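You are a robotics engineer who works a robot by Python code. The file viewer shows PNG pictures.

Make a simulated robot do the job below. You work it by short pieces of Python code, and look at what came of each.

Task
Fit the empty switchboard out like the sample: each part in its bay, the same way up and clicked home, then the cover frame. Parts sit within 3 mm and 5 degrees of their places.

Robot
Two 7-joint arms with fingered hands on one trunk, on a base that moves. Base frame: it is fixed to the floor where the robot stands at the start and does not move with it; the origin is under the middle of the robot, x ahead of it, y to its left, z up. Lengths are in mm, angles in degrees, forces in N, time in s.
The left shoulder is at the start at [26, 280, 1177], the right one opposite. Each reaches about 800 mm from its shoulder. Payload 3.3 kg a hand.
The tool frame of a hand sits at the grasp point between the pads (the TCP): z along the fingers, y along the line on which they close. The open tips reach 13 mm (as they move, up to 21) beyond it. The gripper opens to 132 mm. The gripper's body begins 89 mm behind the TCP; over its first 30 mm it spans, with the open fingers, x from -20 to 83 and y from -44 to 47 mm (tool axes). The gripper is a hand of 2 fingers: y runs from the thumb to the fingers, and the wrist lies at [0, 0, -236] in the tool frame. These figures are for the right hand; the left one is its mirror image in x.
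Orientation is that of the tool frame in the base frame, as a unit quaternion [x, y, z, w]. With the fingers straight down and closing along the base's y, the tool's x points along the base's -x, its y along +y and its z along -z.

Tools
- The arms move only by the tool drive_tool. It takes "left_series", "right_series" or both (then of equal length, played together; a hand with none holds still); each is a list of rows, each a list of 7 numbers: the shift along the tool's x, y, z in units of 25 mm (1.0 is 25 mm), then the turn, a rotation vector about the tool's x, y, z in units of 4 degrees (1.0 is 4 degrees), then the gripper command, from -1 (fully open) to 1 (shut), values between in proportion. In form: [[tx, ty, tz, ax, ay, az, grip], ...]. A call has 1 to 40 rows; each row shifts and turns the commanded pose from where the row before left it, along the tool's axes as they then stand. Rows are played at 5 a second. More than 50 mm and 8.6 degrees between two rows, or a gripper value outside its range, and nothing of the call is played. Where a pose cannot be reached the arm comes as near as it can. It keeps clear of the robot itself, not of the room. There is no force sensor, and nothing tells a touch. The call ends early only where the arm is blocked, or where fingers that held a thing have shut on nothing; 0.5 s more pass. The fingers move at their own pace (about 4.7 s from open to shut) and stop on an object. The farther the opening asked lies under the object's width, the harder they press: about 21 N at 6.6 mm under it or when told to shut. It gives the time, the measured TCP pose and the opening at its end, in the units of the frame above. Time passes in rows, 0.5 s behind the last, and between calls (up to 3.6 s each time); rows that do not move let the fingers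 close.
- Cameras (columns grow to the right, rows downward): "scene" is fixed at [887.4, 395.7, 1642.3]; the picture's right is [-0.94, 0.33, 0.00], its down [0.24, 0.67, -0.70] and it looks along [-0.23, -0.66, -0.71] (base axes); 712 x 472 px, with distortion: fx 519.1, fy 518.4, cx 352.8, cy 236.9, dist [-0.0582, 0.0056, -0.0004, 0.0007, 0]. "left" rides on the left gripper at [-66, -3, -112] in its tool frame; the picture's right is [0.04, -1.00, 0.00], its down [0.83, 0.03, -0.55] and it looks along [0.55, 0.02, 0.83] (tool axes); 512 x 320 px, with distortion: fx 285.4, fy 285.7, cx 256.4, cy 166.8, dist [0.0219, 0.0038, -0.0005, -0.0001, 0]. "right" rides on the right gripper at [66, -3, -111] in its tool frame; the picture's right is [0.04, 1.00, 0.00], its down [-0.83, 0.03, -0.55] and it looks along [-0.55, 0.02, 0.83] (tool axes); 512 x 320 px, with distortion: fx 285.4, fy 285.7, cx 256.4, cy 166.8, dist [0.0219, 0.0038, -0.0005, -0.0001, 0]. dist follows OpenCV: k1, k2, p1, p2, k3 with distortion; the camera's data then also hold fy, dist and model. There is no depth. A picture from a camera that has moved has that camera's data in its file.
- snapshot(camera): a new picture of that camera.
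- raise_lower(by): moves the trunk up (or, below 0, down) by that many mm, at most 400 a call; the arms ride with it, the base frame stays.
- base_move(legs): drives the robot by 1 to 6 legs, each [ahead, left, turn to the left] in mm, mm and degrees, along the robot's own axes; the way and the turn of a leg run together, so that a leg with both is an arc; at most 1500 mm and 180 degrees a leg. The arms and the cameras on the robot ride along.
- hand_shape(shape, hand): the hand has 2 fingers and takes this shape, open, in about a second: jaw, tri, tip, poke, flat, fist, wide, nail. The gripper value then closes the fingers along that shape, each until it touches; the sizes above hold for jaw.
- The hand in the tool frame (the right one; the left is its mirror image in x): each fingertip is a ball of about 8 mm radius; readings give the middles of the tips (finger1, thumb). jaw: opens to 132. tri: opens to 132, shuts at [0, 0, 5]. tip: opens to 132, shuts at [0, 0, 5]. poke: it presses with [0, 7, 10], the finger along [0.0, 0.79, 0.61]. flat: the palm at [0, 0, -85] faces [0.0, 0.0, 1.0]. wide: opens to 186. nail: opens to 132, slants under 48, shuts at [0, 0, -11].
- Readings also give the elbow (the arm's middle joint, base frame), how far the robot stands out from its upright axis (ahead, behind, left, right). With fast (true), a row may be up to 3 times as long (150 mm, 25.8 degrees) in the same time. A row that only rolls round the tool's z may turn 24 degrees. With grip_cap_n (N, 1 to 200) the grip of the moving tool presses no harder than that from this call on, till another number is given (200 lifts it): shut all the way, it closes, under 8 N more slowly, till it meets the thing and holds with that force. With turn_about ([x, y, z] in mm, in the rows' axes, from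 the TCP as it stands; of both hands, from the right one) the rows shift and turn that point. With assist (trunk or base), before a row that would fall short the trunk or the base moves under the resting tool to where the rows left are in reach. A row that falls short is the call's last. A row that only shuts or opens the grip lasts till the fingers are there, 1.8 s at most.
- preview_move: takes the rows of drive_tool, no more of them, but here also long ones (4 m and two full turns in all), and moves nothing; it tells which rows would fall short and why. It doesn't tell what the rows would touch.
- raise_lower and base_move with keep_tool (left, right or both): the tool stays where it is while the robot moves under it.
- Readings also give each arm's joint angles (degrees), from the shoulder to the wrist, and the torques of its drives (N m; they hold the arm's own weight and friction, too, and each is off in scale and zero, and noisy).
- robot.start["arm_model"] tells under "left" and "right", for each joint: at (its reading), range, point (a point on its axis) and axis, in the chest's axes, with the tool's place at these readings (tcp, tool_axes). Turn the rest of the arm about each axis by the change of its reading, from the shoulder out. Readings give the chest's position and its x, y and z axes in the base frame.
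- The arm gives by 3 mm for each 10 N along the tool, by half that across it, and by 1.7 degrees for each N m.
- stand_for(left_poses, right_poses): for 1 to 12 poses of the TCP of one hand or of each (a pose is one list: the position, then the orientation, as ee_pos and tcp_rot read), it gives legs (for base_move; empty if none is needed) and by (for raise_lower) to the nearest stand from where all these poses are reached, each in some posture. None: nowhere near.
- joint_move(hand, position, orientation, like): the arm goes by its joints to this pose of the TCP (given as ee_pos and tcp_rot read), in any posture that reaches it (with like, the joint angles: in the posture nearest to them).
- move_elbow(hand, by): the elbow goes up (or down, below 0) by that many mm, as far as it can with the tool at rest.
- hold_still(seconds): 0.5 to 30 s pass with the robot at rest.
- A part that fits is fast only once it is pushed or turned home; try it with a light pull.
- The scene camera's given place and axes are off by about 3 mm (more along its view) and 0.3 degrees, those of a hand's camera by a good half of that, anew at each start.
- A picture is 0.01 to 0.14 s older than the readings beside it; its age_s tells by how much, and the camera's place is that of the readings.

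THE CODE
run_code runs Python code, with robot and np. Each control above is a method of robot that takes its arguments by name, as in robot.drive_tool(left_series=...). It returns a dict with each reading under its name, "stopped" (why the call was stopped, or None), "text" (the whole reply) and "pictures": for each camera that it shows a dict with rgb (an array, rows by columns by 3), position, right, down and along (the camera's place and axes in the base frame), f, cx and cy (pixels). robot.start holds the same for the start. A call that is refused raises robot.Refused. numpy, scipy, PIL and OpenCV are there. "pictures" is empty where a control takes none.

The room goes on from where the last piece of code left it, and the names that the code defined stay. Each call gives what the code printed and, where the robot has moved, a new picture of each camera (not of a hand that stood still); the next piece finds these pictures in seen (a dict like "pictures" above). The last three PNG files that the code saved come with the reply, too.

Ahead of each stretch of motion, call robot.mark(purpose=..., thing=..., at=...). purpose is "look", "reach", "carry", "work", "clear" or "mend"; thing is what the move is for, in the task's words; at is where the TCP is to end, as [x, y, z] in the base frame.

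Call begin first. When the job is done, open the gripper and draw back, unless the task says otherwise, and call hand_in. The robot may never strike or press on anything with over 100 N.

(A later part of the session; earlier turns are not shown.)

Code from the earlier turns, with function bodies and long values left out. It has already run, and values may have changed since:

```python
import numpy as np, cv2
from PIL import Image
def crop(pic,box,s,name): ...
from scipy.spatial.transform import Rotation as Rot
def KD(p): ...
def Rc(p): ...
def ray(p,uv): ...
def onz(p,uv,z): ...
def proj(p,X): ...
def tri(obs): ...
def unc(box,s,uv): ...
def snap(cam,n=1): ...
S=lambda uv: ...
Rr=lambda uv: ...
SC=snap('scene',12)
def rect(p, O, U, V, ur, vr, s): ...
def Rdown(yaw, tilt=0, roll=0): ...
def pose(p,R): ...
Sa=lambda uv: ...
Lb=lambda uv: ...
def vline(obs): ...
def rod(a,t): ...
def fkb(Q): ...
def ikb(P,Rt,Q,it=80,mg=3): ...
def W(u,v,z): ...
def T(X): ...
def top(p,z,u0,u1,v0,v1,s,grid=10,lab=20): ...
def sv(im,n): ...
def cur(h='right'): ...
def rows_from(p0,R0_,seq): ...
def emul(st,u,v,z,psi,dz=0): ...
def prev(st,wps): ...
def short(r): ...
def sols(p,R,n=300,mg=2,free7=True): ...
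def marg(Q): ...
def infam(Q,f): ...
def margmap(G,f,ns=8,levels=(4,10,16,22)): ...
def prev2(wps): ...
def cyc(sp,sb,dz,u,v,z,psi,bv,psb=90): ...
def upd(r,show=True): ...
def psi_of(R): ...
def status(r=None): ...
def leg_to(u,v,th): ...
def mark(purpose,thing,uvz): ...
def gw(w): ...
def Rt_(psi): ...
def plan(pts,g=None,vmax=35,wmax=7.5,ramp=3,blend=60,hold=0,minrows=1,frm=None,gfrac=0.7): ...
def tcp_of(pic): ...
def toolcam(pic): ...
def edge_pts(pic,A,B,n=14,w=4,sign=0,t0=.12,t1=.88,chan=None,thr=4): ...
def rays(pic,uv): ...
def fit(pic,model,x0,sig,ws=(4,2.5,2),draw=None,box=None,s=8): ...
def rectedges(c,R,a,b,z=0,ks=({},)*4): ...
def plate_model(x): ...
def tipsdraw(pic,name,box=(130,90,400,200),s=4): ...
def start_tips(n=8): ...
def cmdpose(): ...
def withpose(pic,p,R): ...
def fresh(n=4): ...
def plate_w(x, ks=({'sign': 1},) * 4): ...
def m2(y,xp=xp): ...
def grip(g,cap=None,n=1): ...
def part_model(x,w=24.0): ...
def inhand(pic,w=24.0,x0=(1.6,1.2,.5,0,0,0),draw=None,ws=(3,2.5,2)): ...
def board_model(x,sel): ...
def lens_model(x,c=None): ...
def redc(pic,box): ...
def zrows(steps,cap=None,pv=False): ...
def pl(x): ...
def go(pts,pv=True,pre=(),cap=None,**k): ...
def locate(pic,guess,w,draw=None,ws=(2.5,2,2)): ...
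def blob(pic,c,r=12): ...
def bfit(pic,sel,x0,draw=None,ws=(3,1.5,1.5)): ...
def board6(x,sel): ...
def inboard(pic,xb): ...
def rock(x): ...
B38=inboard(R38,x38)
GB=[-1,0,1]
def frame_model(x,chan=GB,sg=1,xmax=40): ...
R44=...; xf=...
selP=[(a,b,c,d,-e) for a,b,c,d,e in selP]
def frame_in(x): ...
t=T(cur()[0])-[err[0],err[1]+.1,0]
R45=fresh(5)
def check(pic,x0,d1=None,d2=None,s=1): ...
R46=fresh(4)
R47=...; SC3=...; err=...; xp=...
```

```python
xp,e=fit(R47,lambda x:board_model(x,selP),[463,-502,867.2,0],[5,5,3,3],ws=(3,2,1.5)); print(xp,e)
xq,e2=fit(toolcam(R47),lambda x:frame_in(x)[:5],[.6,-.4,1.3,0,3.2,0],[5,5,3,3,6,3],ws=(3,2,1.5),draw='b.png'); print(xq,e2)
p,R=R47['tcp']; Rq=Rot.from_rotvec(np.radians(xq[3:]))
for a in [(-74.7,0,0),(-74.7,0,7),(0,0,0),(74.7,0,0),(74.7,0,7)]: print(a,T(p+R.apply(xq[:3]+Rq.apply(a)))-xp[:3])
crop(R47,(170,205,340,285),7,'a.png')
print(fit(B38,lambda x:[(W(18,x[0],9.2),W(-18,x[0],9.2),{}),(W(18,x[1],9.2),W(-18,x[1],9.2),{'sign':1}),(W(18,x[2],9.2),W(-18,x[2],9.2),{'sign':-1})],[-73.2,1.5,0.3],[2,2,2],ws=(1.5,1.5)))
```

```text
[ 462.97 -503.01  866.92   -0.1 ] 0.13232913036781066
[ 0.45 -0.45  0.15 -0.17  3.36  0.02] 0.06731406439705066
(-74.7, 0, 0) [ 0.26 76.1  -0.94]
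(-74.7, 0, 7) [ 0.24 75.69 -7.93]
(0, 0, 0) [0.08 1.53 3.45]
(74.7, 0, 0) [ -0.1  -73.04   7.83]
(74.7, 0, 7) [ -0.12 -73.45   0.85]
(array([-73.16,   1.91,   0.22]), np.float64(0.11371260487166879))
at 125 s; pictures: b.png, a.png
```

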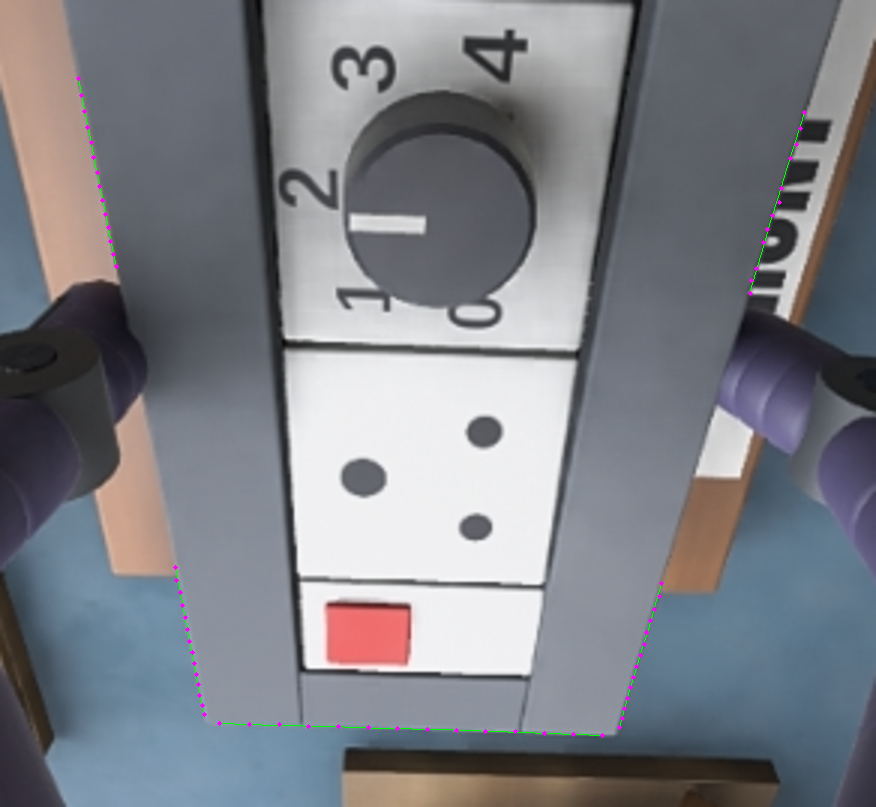

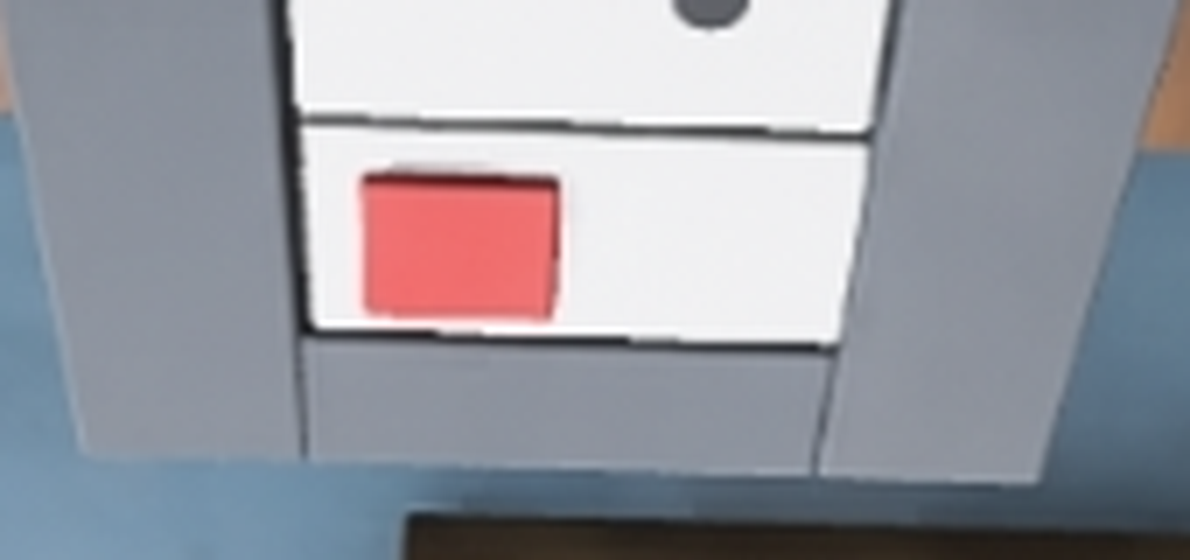

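```python
mark('mend','cover frame',(462.6,-503.2,870))
r=zrows([(0,-.6,1.5,1),(0,-1.0,.3,1),(0,-.7,0,1),(0,0,-1,1),(0,0,-1.2,1)])
R48=fresh(4); SC3=snap('scene',4); crop(SC3,(305,180,425,300),8,'c.png')
def check2(pic,xp0,ry,d1=None,d2=None):
    xp,e=fit(pic,lambda x:board_model(x,selP),xp0,[5,5,3,3],ws=(3,2,1.5),draw=d1)
    xq,e2=fit(toolcam(pic),lambda x:frame_in(x)[:5],ry,[5,5,3,3,6,3],ws=(4,3,2,1.5),draw=d2); print(xp,round(e,2),xq,round(e2,2))
    p,R=pic['tcp']; Rq=Rot.from_rotvec(np.radians(xq[3:]))
    print([T(p+R.apply(xq[:3]+Rq.apply(a)))-xp[:3] for a in [(-74.7,0,0),(0,0,0),(74.7,0,0)]]); return xp,xq
xp,xq=check2(R48,[463,-502.3,869,0],[.6,-.4,1.3,0,1,0],'a.png','b.png')
```

```text
t 125.8 stop None TCP [ 463.78 -500.82  873.5 ] psi 89.79 tilt [0.12 0.23] w 79.8 tips [[0.1, 47.7, 5.5], [-0.3, -51.2, 4.3]]
   q [12.7, 134.3, -68.6, 139.3, -25.4, 0.0, -13.7] tq [-1.44, 7.5, -0.17, -0.57, -0.89, -0.23, 0.14] base [ -27.39 -325.25] 59.8 chest z 1178.0 elbow [ 413. -578. 1360.]
   []
cmd [ 462.77 -503.22  870.02] psi 89.88 tilt [ 0.   -0.01] | cam reading - cmd [0.5  2.47 4.41] [ 0.19 -0.21  0.13]
[ 462.87 -498.64  866.56   -0.07] 0.1 [-7.88 -0.05  0.56  0.33  3.61  0.02] 0.08
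[array([ 0.16, 77.85, -1.82]), array([-0.04,  3.3 ,  2.89]), array([ -0.24, -71.26,   7.6 ])]
at 126 s; pictures: scene, c.png, a.png, b.png
```

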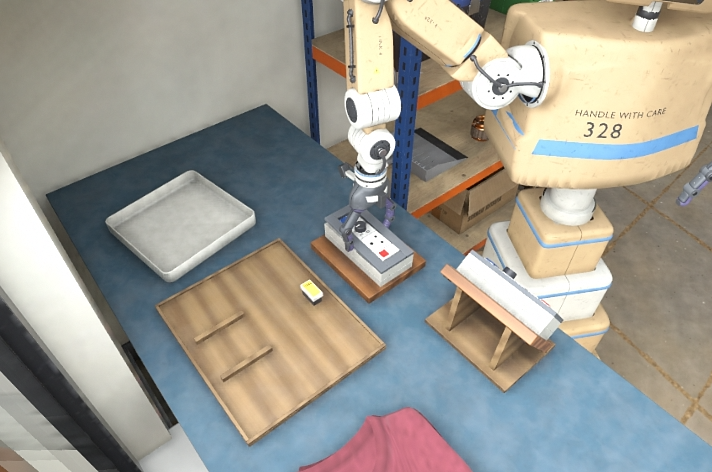

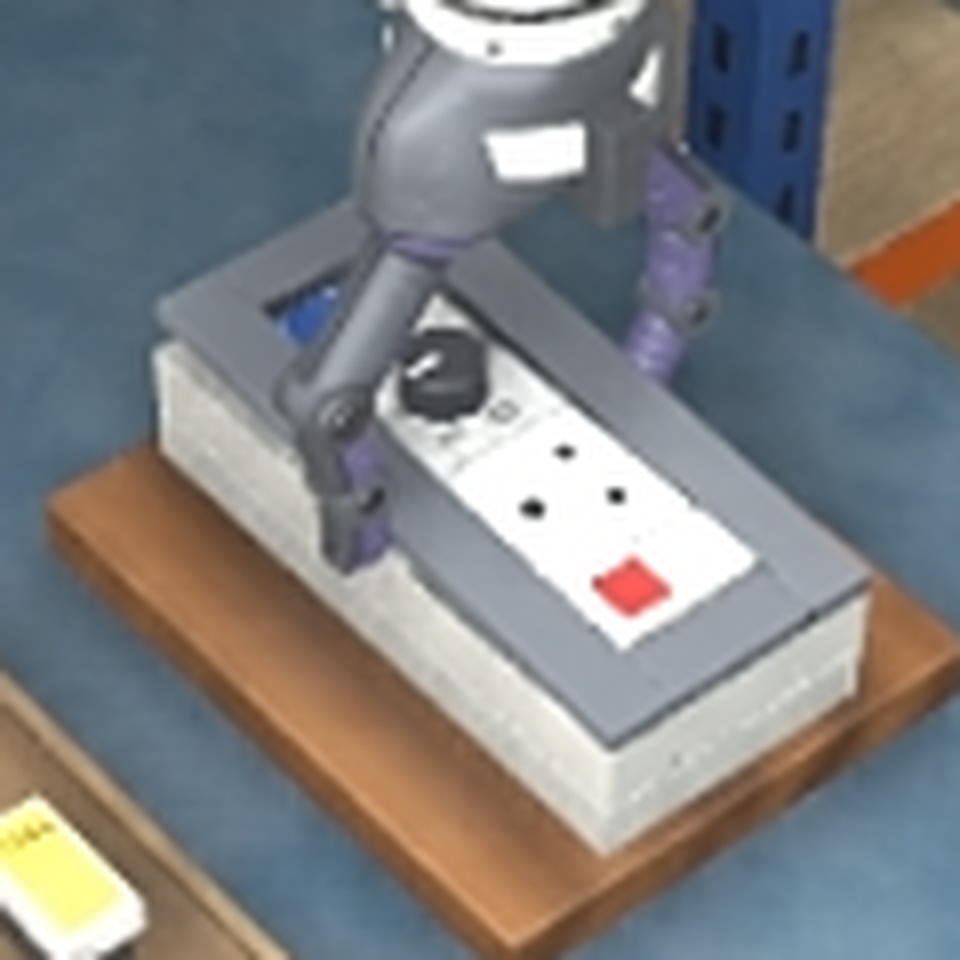

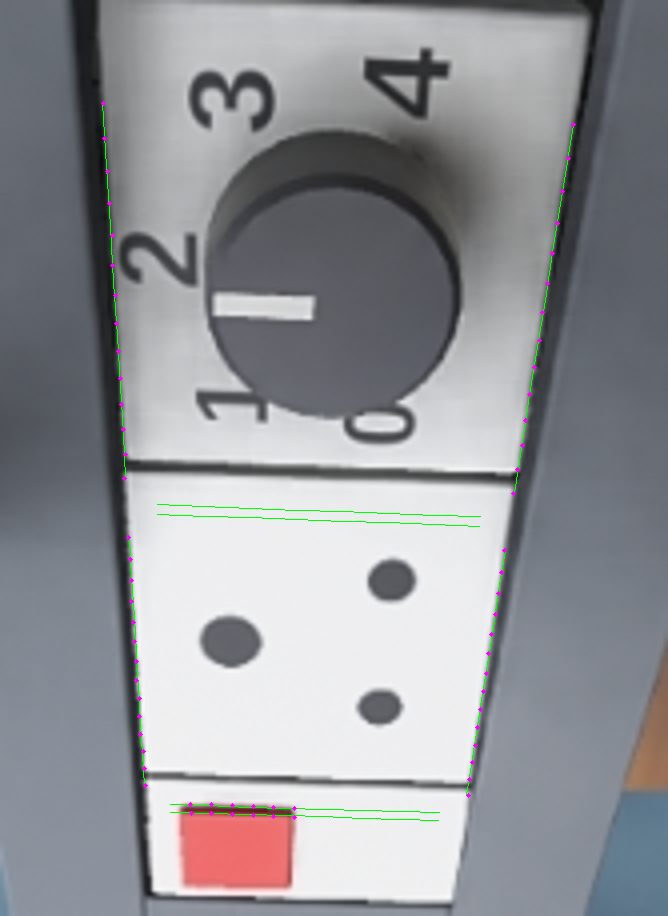

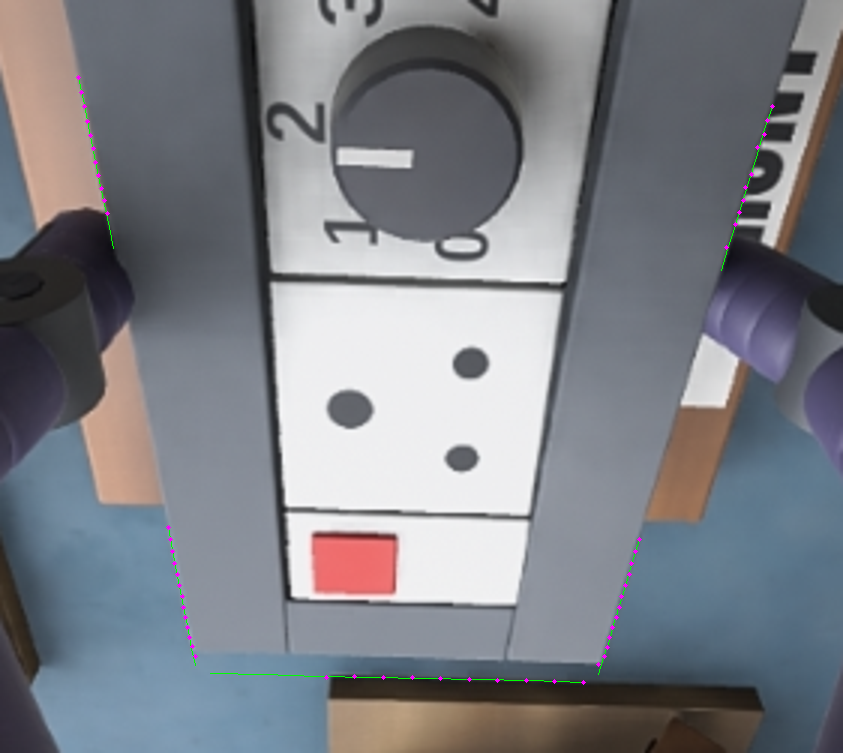

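```python
r=zrows([(0,0,2.5,1),(0,-.3,2.3,1)])
R49=fresh(4); SC3=snap('scene',4); crop(SC3,(305,180,425,300),8,'c.png')
xp,xq=check2(R49,[463,-502.3,869.5,0],[.5,-.4,1.2,0,3,0],'a.png','b.png')
```

```text
t 126.6 stop None TCP [ 464.24 -502.48  875.1 ] psi 89.70 tilt [-0.13  0.19] w 79.8 tips [[0.1, 47.7, 5.5], [-0.3, -51.2, 4.3]]
   q [12.9, 134.9, -68.8, 139.3, -25.4, 0.7, -14.0] tq [0.16, 9.36, 0.36, -0.97, -1.03, -0.25, 0.09] base [ -27.43 -325.34] 59.8 chest z 1177.7 elbow [ 406. -579. 1362.]
   []
cmd [ 462.63 -503.61  875.02] psi 89.88 tilt [-0.   -0.02] | cam reading - cmd [0.72 1.34 1.31] [-0.11 -0.21  0.17]
[ 462.91 -503.18  869.78   -0.08] 0.15 [ 0.06 -0.27  1.51 -0.09  1.3  -0.01] 0.08
[array([ 0.13, 74.19,  2.01]), array([-0.01, -0.49,  3.72]), array([ -0.16, -75.17,   5.44])]
at 127 s; pictures: scene, c.png, a.png, b.png
```

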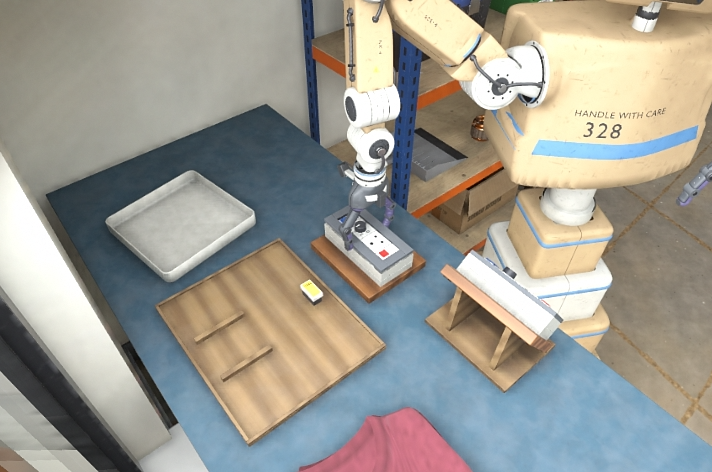

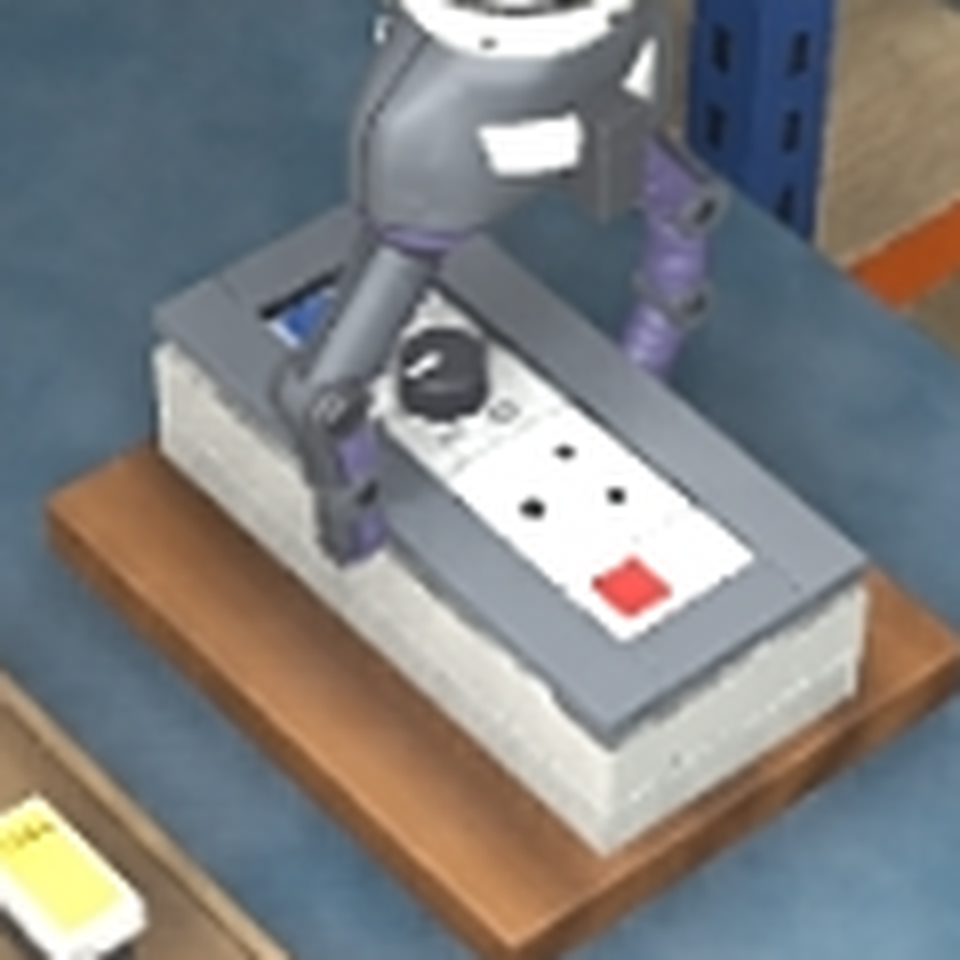

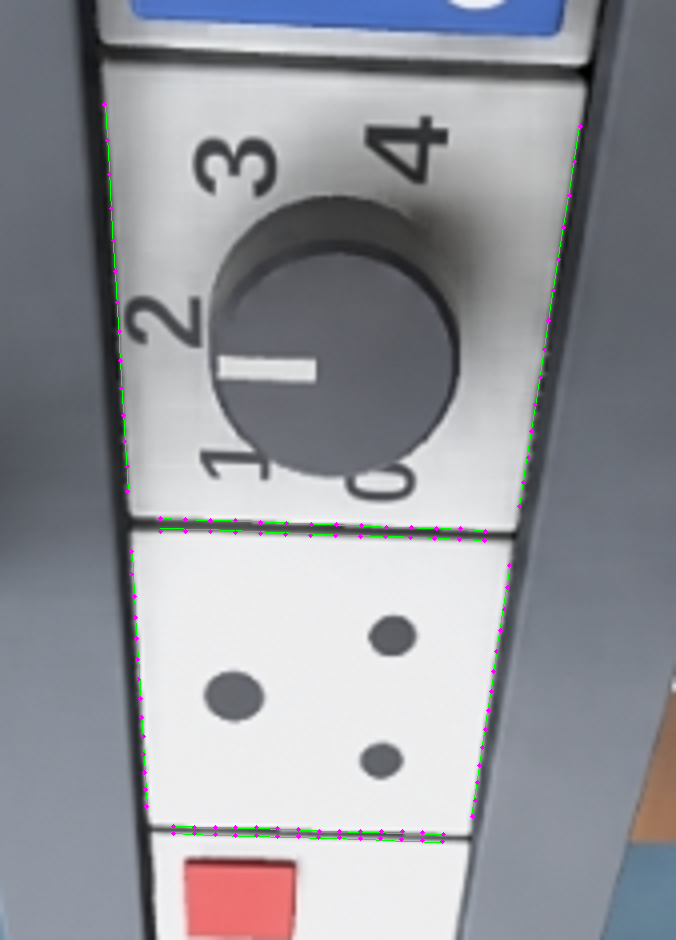

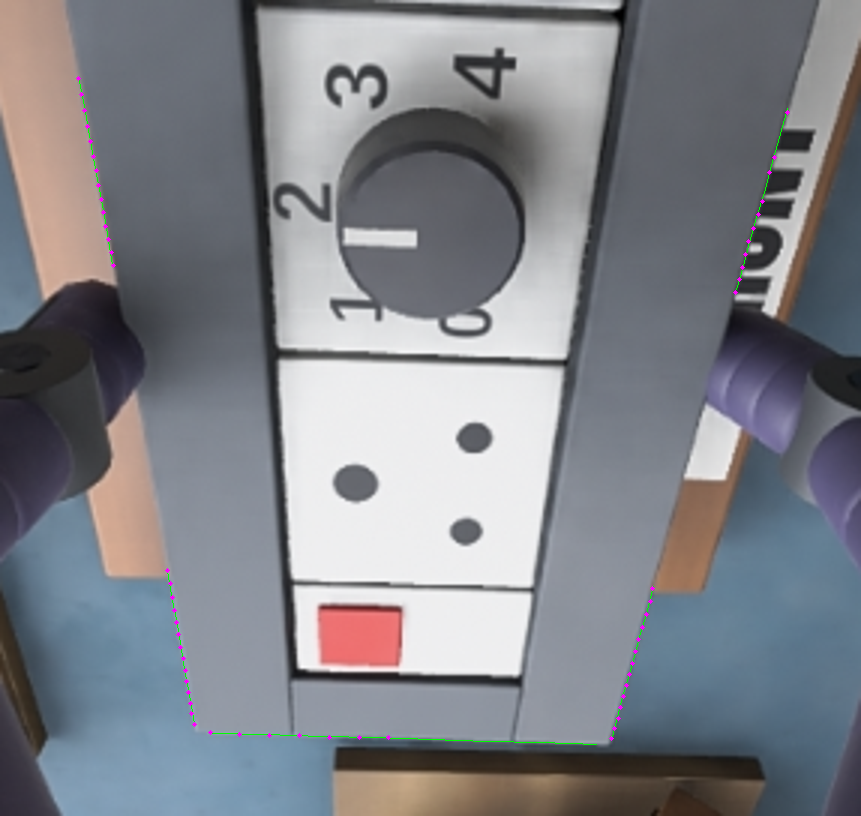

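```python
mark('carry','cover frame',(462.6,-503.5,868))
r=zrows([(0,.1,-2,1),(0,0,-2,1),(0,0,-2,1),(0,0,-1.2,1)])
R50=fresh(4); SC3=snap('scene',4); crop(SC3,(305,180,425,300),8,'c.png')
xp,xq=check2(R50,[463,-503.2,868.5,0],[.1,-.3,1.0,0,.3,0],'a.png','b.png')
```

```text
t 127.4 stop None TCP [ 463.08 -502.17  870.3 ] psi 89.95 tilt [0.03 0.16] w 79.8 tips [[0.1, 47.7, 5.5], [-0.3, -51.2, 4.3]]
   q [12.7, 133.6, -69.1, 138.9, -25.3, -0.4, -14.1] tq [-0.34, 8.11, -0.01, -0.93, -0.9, -0.6, 0.08] base [ -27.43 -325.34] 59.8 chest z 1177.3 elbow [ 413. -579. 1358.]
   []
cmd [ 462.63 -503.61  867.68] psi 89.88 tilt [-0.   -0.02] | cam reading - cmd [0.37 2.07 2.52] [-0.05 -0.1   0.22]
[ 462.58 -503.36  867.89   -0.09] 0.2 [ 0.14 -0.19  0.93 -0.16  0.09 -0.05] 0.07
[array([ 0.34, 74.31, -1.27]), array([ 0.24, -0.39, -1.14]), array([  0.15, -75.09,  -1.  ])]
at 127 s; pictures: scene, right, c.png, a.png, b.png
```

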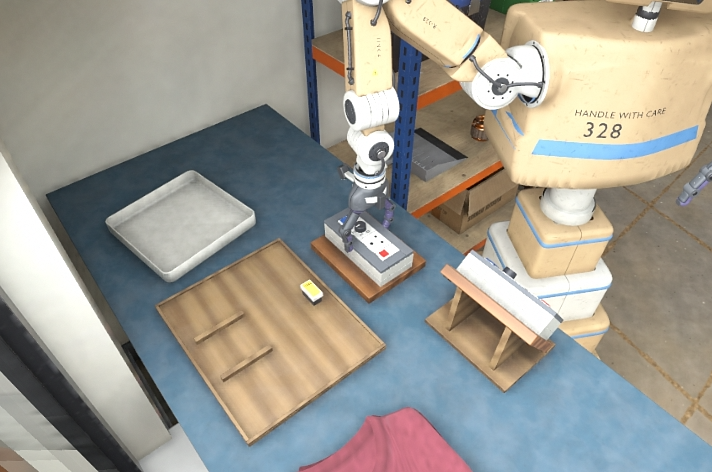

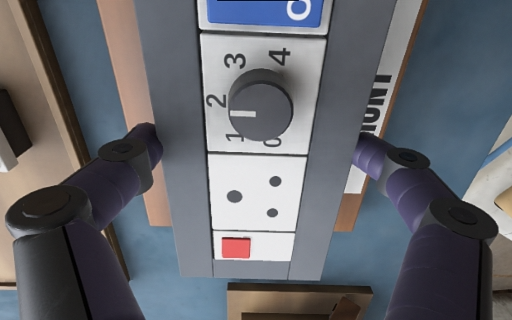

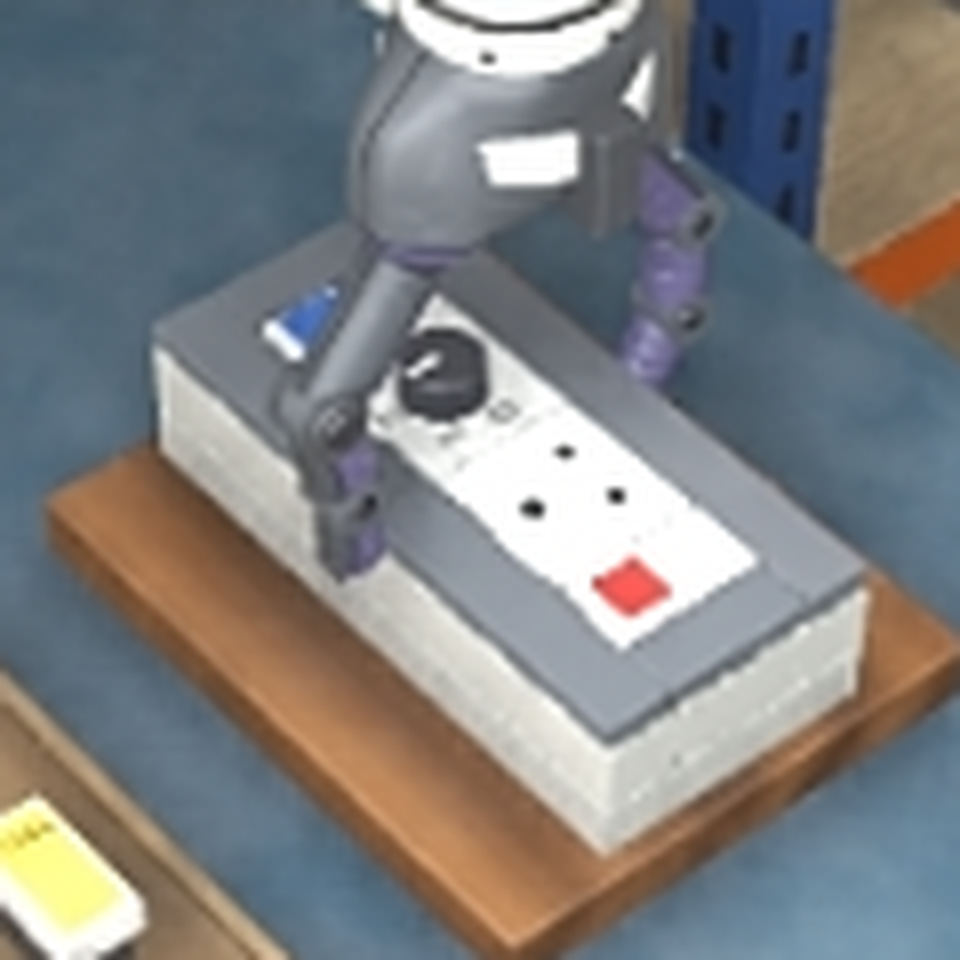

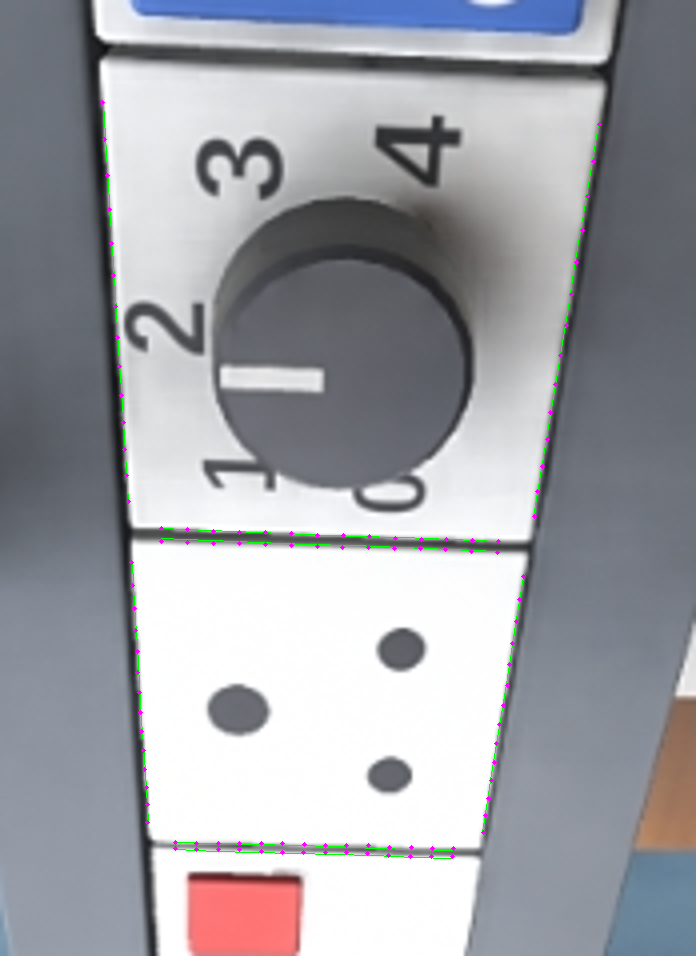

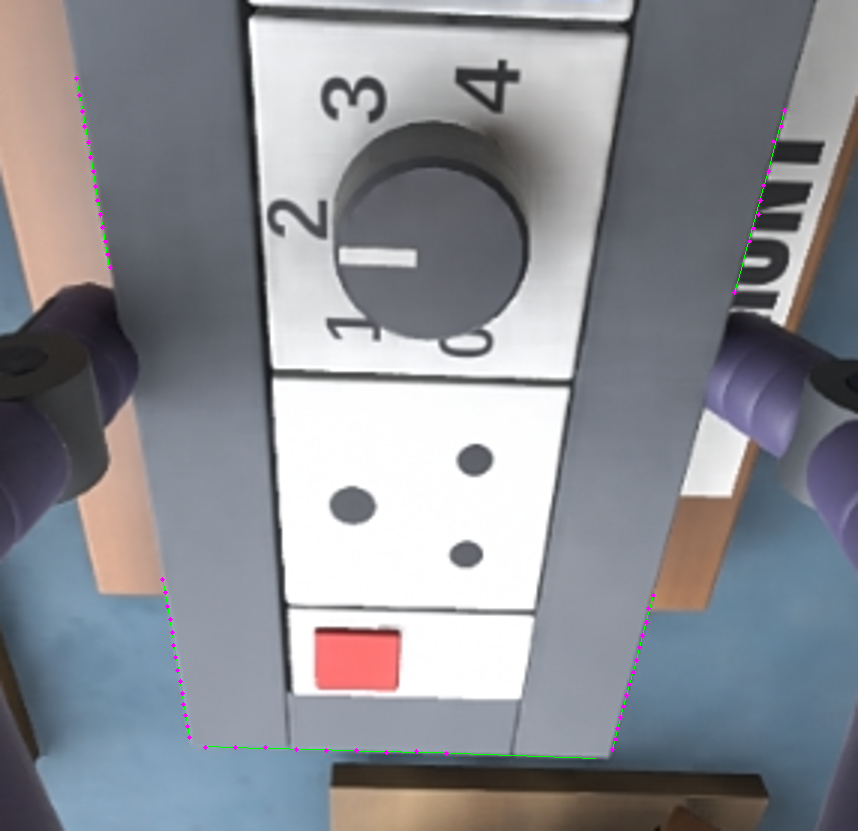

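```python
mark('work','cover frame (press home)',(463.8,-503.2,872))
g9=gw(94); g5=gw(56)
r=zrows([(0,0,0,g9),(.6,.4,9,g9),(.6,0,9,g9),(0,0,0,g5)]+[(0,0,d,g5) for d in (-3.5,-3,-3,-2.5,-2)],cap=200)
R51=fresh(4); SC4=snap('scene',4); crop(SC4,(305,180,425,300),8,'c.png')
```

```text
t 131.3 stop None TCP [ 463.79 -503.7   883.3 ] psi 89.79 tilt [ 0.13 -0.19] w 55.6 tips [[-0.1, 33.2, 3.9], [0.5, -35.8, 3.3]]
   q [13.2, 135.9, -68.2, 139.0, -25.9, 2.0, -13.8] tq [-1.97, 1.71, -0.36, 1.48, 0.71, -0.01, 0.11] base [ -27.43 -325.34] 59.8 chest z 1176.4 elbow [ 403. -581. 1368.]
   []
cmd [ 463.78 -502.86  871.38] psi 89.90 tilt [0.01 0.01] | cam reading - cmd [-0.48 -0.1  12.82] [0.19 0.08 0.22]
at 131 s; pictures: scene, right, c.png
```

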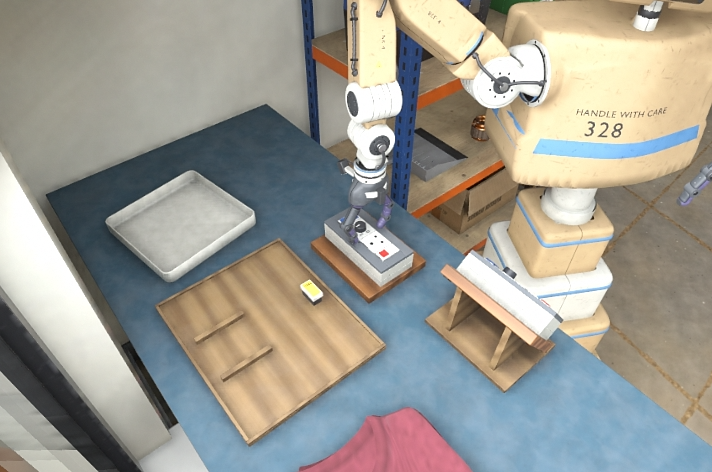

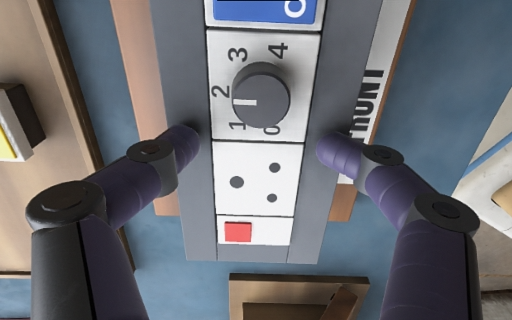

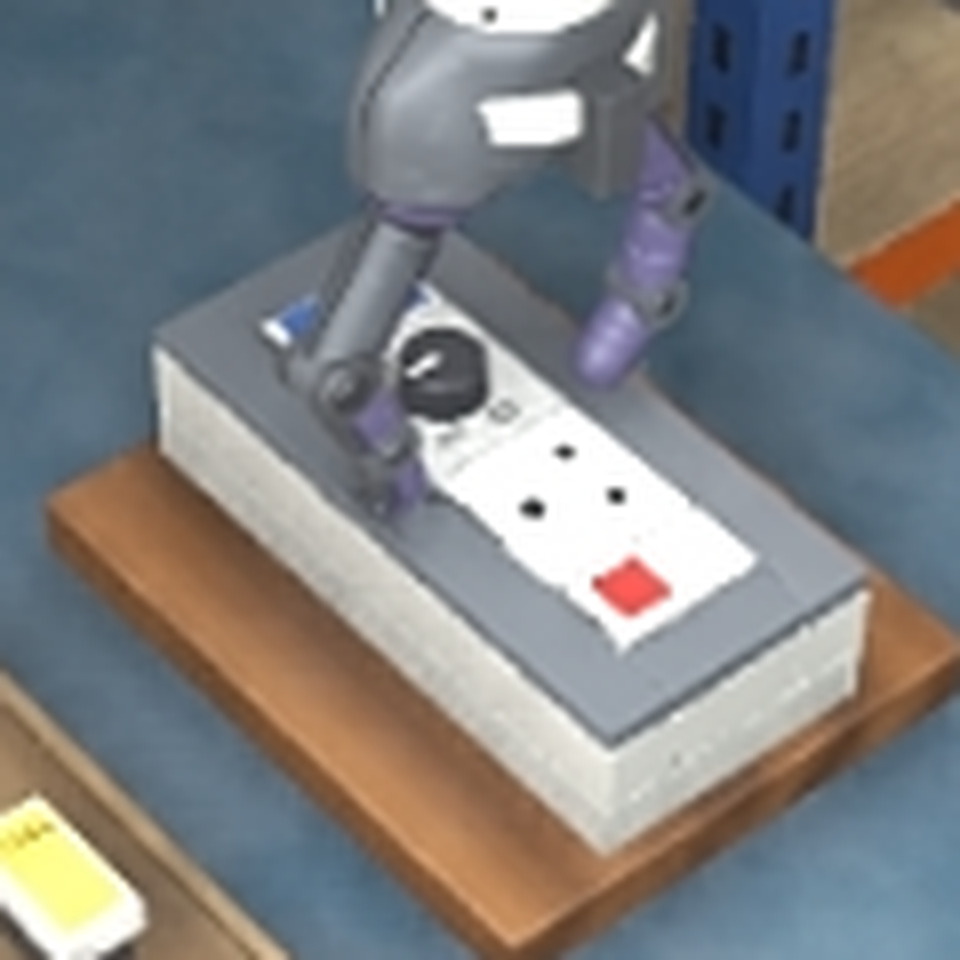

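```python
mark('work','cover frame (light pull check)',(463.8,-503,874))
g=gw(98); gq=gw(80)
r=zrows([(0,0,7,g5),(0,0,7.5,g5),(0,0,0,g),(0,0,-6,g),(0,0,-5.5,g),(0,0,-4.2,g),(0,0,0,gq),(0,0,0,gq),(0,0,1.7,gq),(0,0,1.7,gq)],cap=4)
R52=fresh(4); SC5=snap('scene',4); crop(SC5,(305,180,425,300),8,'c.png')
xp,xq=check2(R52,[463,-502.5,869.8,0],[-.3,.8,5,0,0,0],'a.png','b.png')
```

```text
t 135.0 stop None TCP [ 463.79 -502.53  870.7 ] psi 89.79 tilt [-0.07  0.09] w 84.1 tips [[0.0, 48.8, 5.4], [0.3, -50.7, 4.8]]
   q [12.9, 133.9, -68.8, 139.1, -25.8, -0.1, -13.8] tq [1.86, 9.59, 1.47, 0.04, 0.08, -0.31, 0.16] base [ -27.43 -325.34] 59.8 chest z 1177.0 elbow [ 412. -581. 1356.]
   []
cmd [ 464.12 -502.91  874.22] psi 89.90 tilt [0.01 0.01] | cam reading - cmd [-0.27 -0.21 -2.36] [-0.09  0.05  0.14]
[ 463.81 -504.8   873.6    -0.01] 0.07 [-0.83  0.37  3.08  0.2   0.05 -0.07] 0.07
[array([-0.  , 77.43, -2.52]), array([-0.05,  2.73, -2.46]), array([ -0.1 , -71.97,  -2.4 ])]
at 135 s; pictures: scene, right, c.png, a.png, b.png
```

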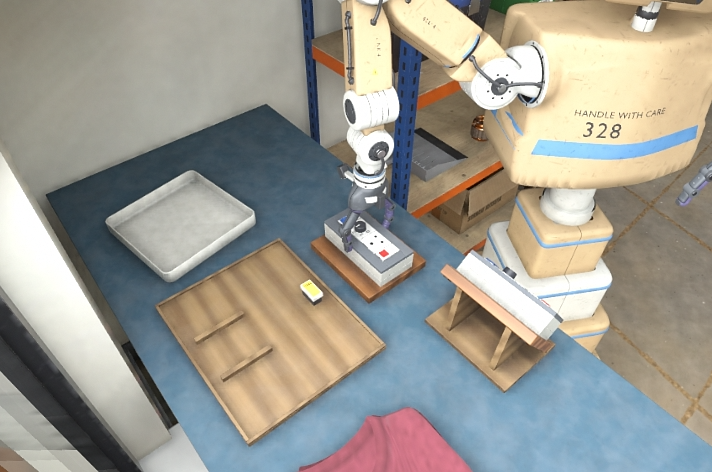

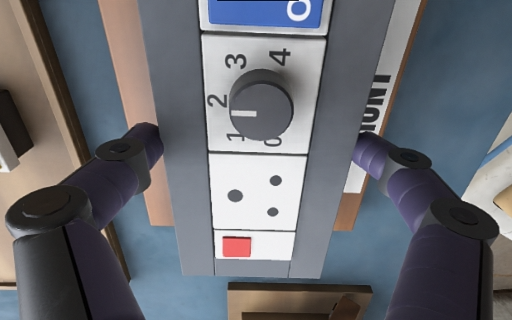

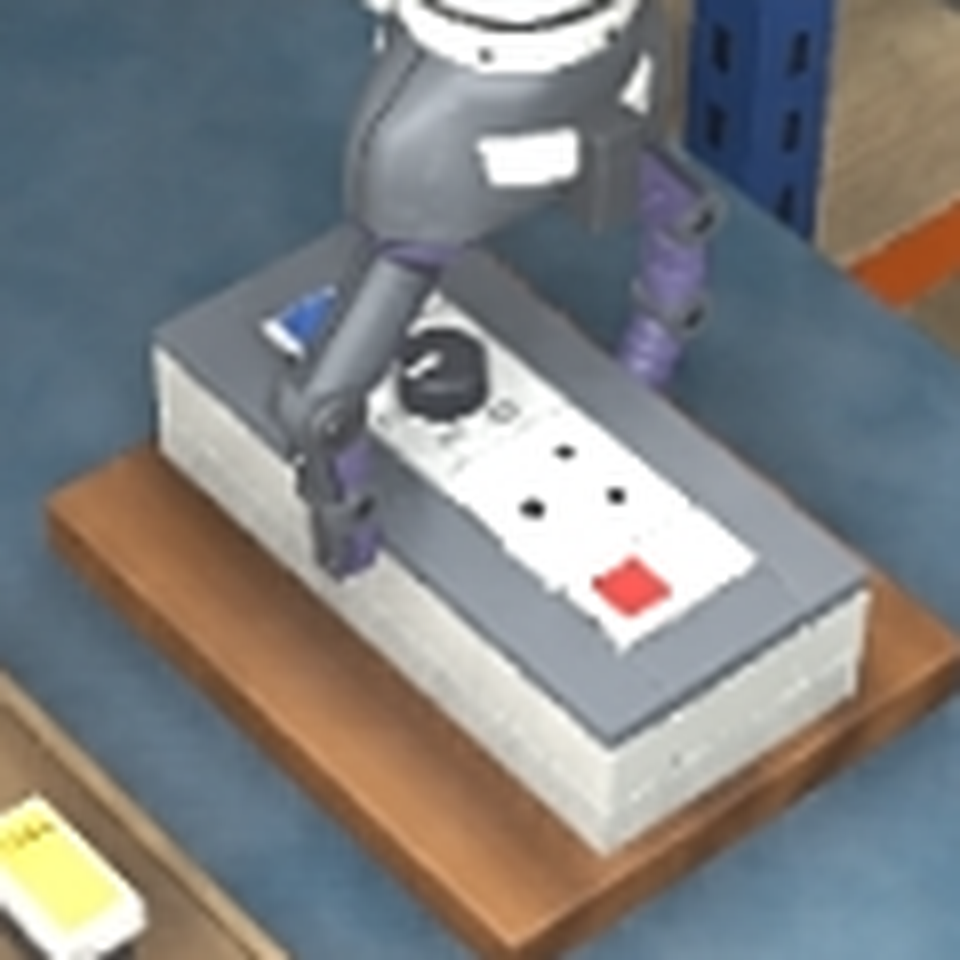

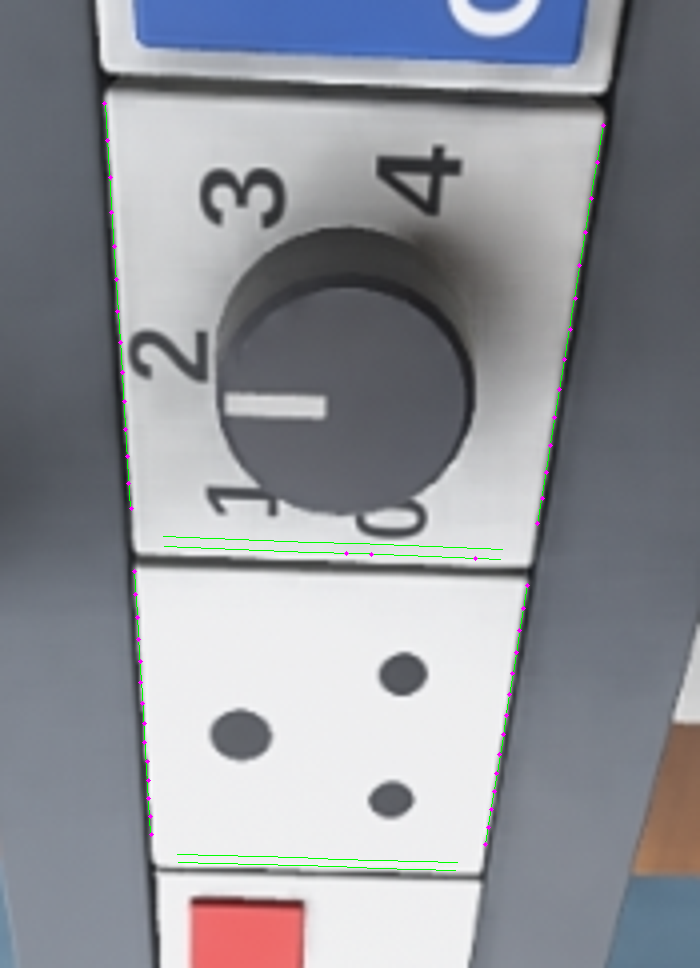

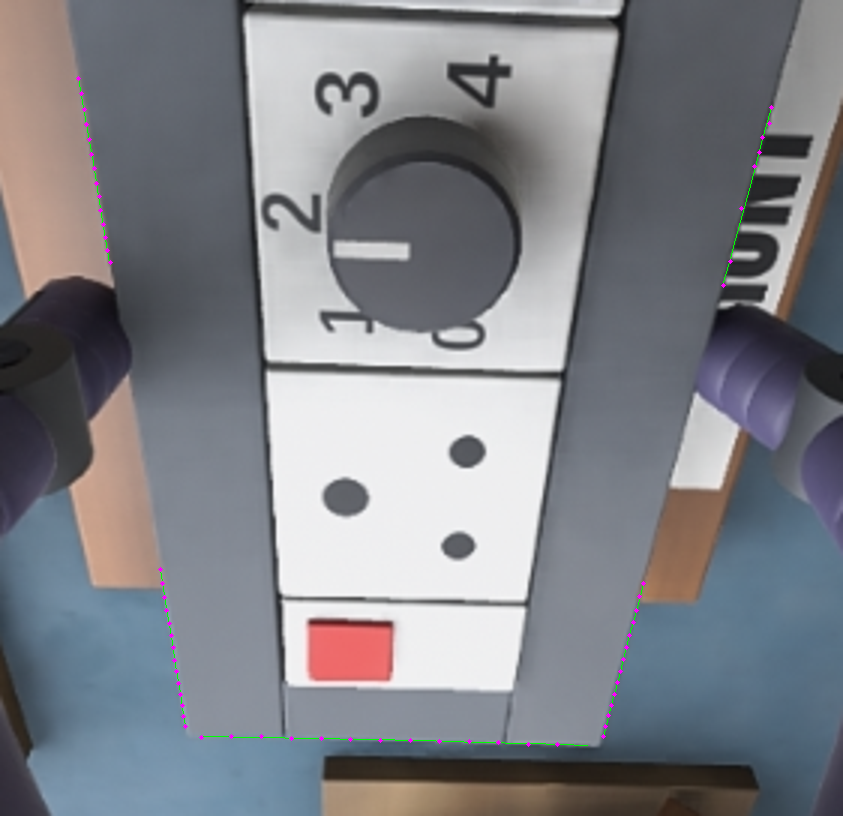

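```python
mark('clear','cover frame',(520,-585,985))
r=go([(468,-505,915,90),(520,-585,985,90)],pre=[(0,0,0,gw(98))],g=-1,vmax=22,ramp=2,blend=25,cap=200)
R53=fresh(6); SC6=snap('scene',8); L6=snap('left',4)
sv(top(R53,869,390,530,-615,-390,5,0),'a.png')
sv(np.hstack([np.array(Image.fromarray(q['rgb']).crop((90,150,580,460)).resize((735,465),Image.LANCZOS)) for q in (SC,SC6)]),'b.png')
crop(SC6,(305,180,425,300),8,'c.png')
```

```text
t 138.4 stop None TCP [ 521.28 -584.33  985.1 ] psi 89.79 tilt [-0.04  0.25] w 131.7 tips [[0.3, 73.8, 4.3], [0.0, -75.0, 4.7]]
   q [39.3, 145.0, -65.9, 118.9, -58.0, 29.2, -38.2] tq [-3.75, 7.17, 2.41, -1.67, -0.1, -0.18, 0.16] base [ -27.43 -325.34] 59.8 chest z 1177.3 elbow [ 325. -652. 1363.]
   rows 11 aim [ 520. -585.  985.] miss [1.28 0.67 0.1 ] []
cmd [ 519.66 -584.71  984.28] psi 89.99 tilt [ 0.01 -0.02] | cam reading - cmd [1.   0.11 1.68] [-0.18 -0.24  0.31]
at 138 s; pictures: scene, right, a.png, b.png, c.png
```

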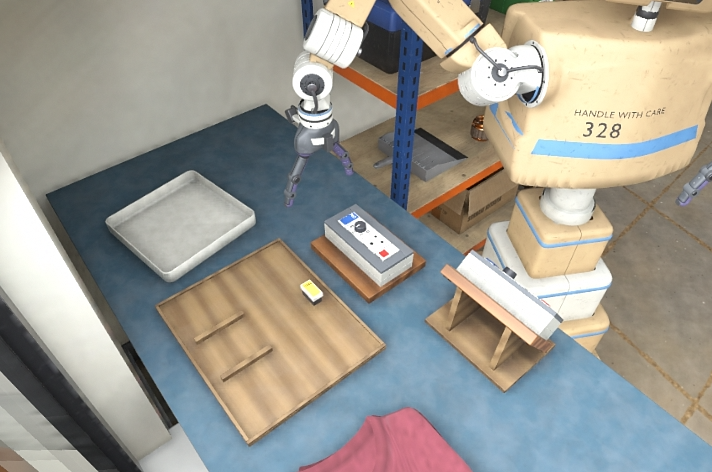

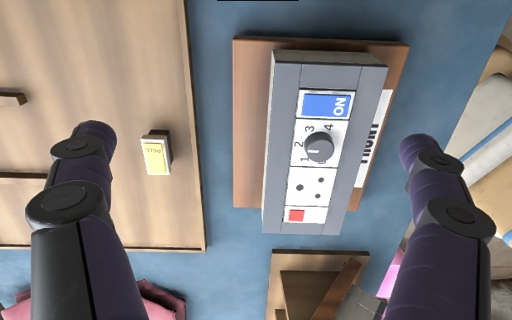

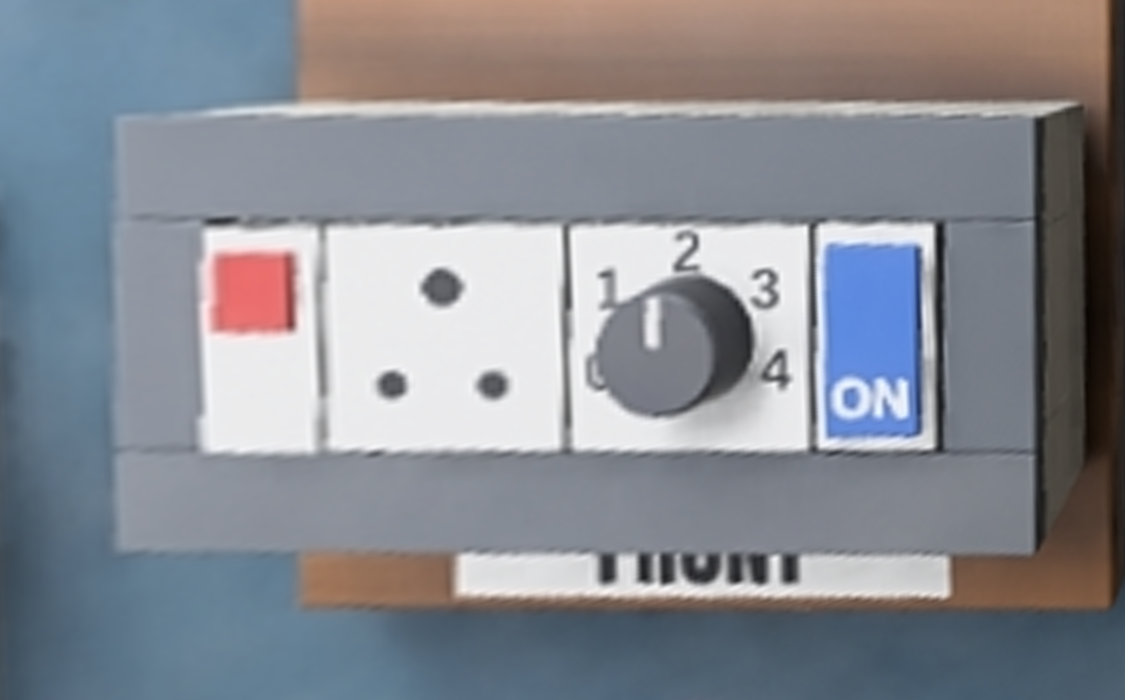

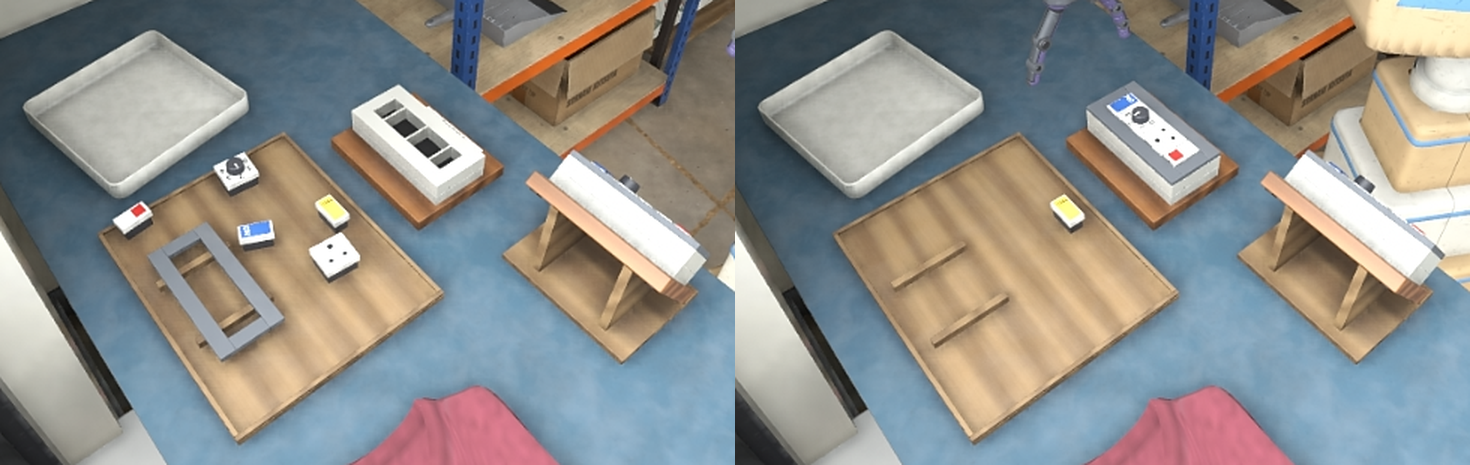

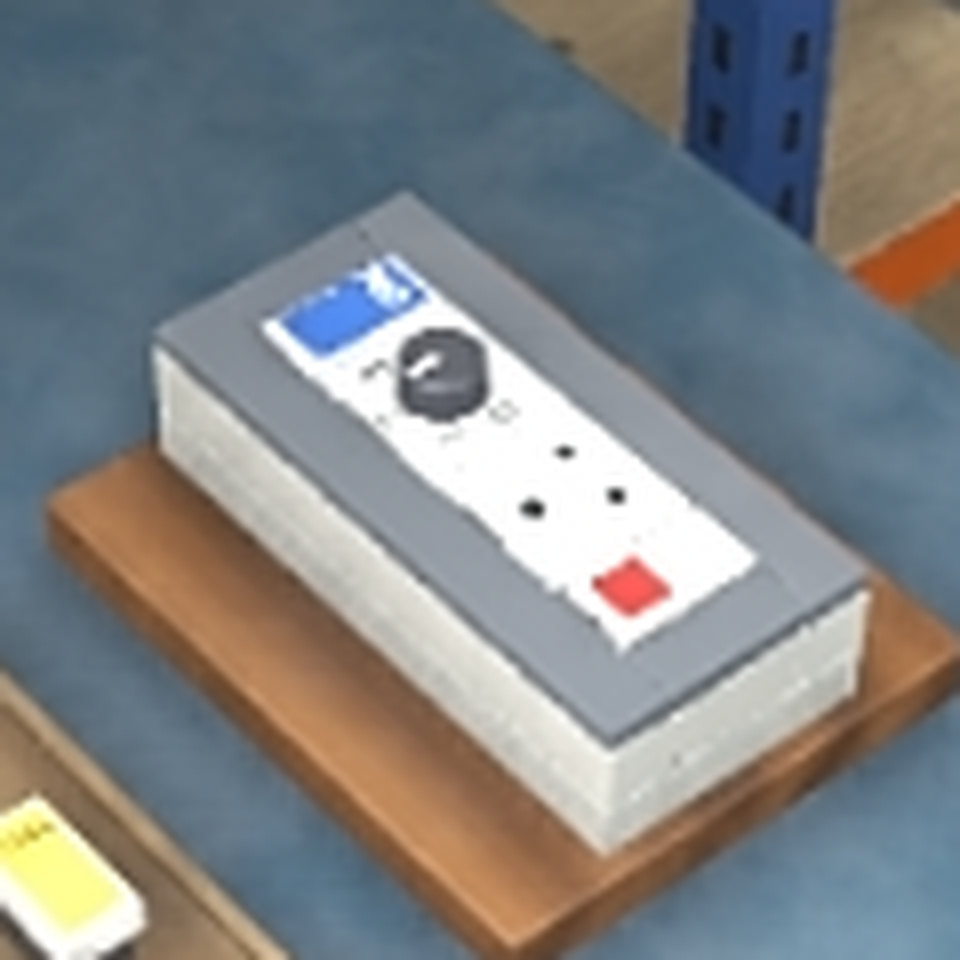

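Request:
hand_in()

```text
Handed in.
```

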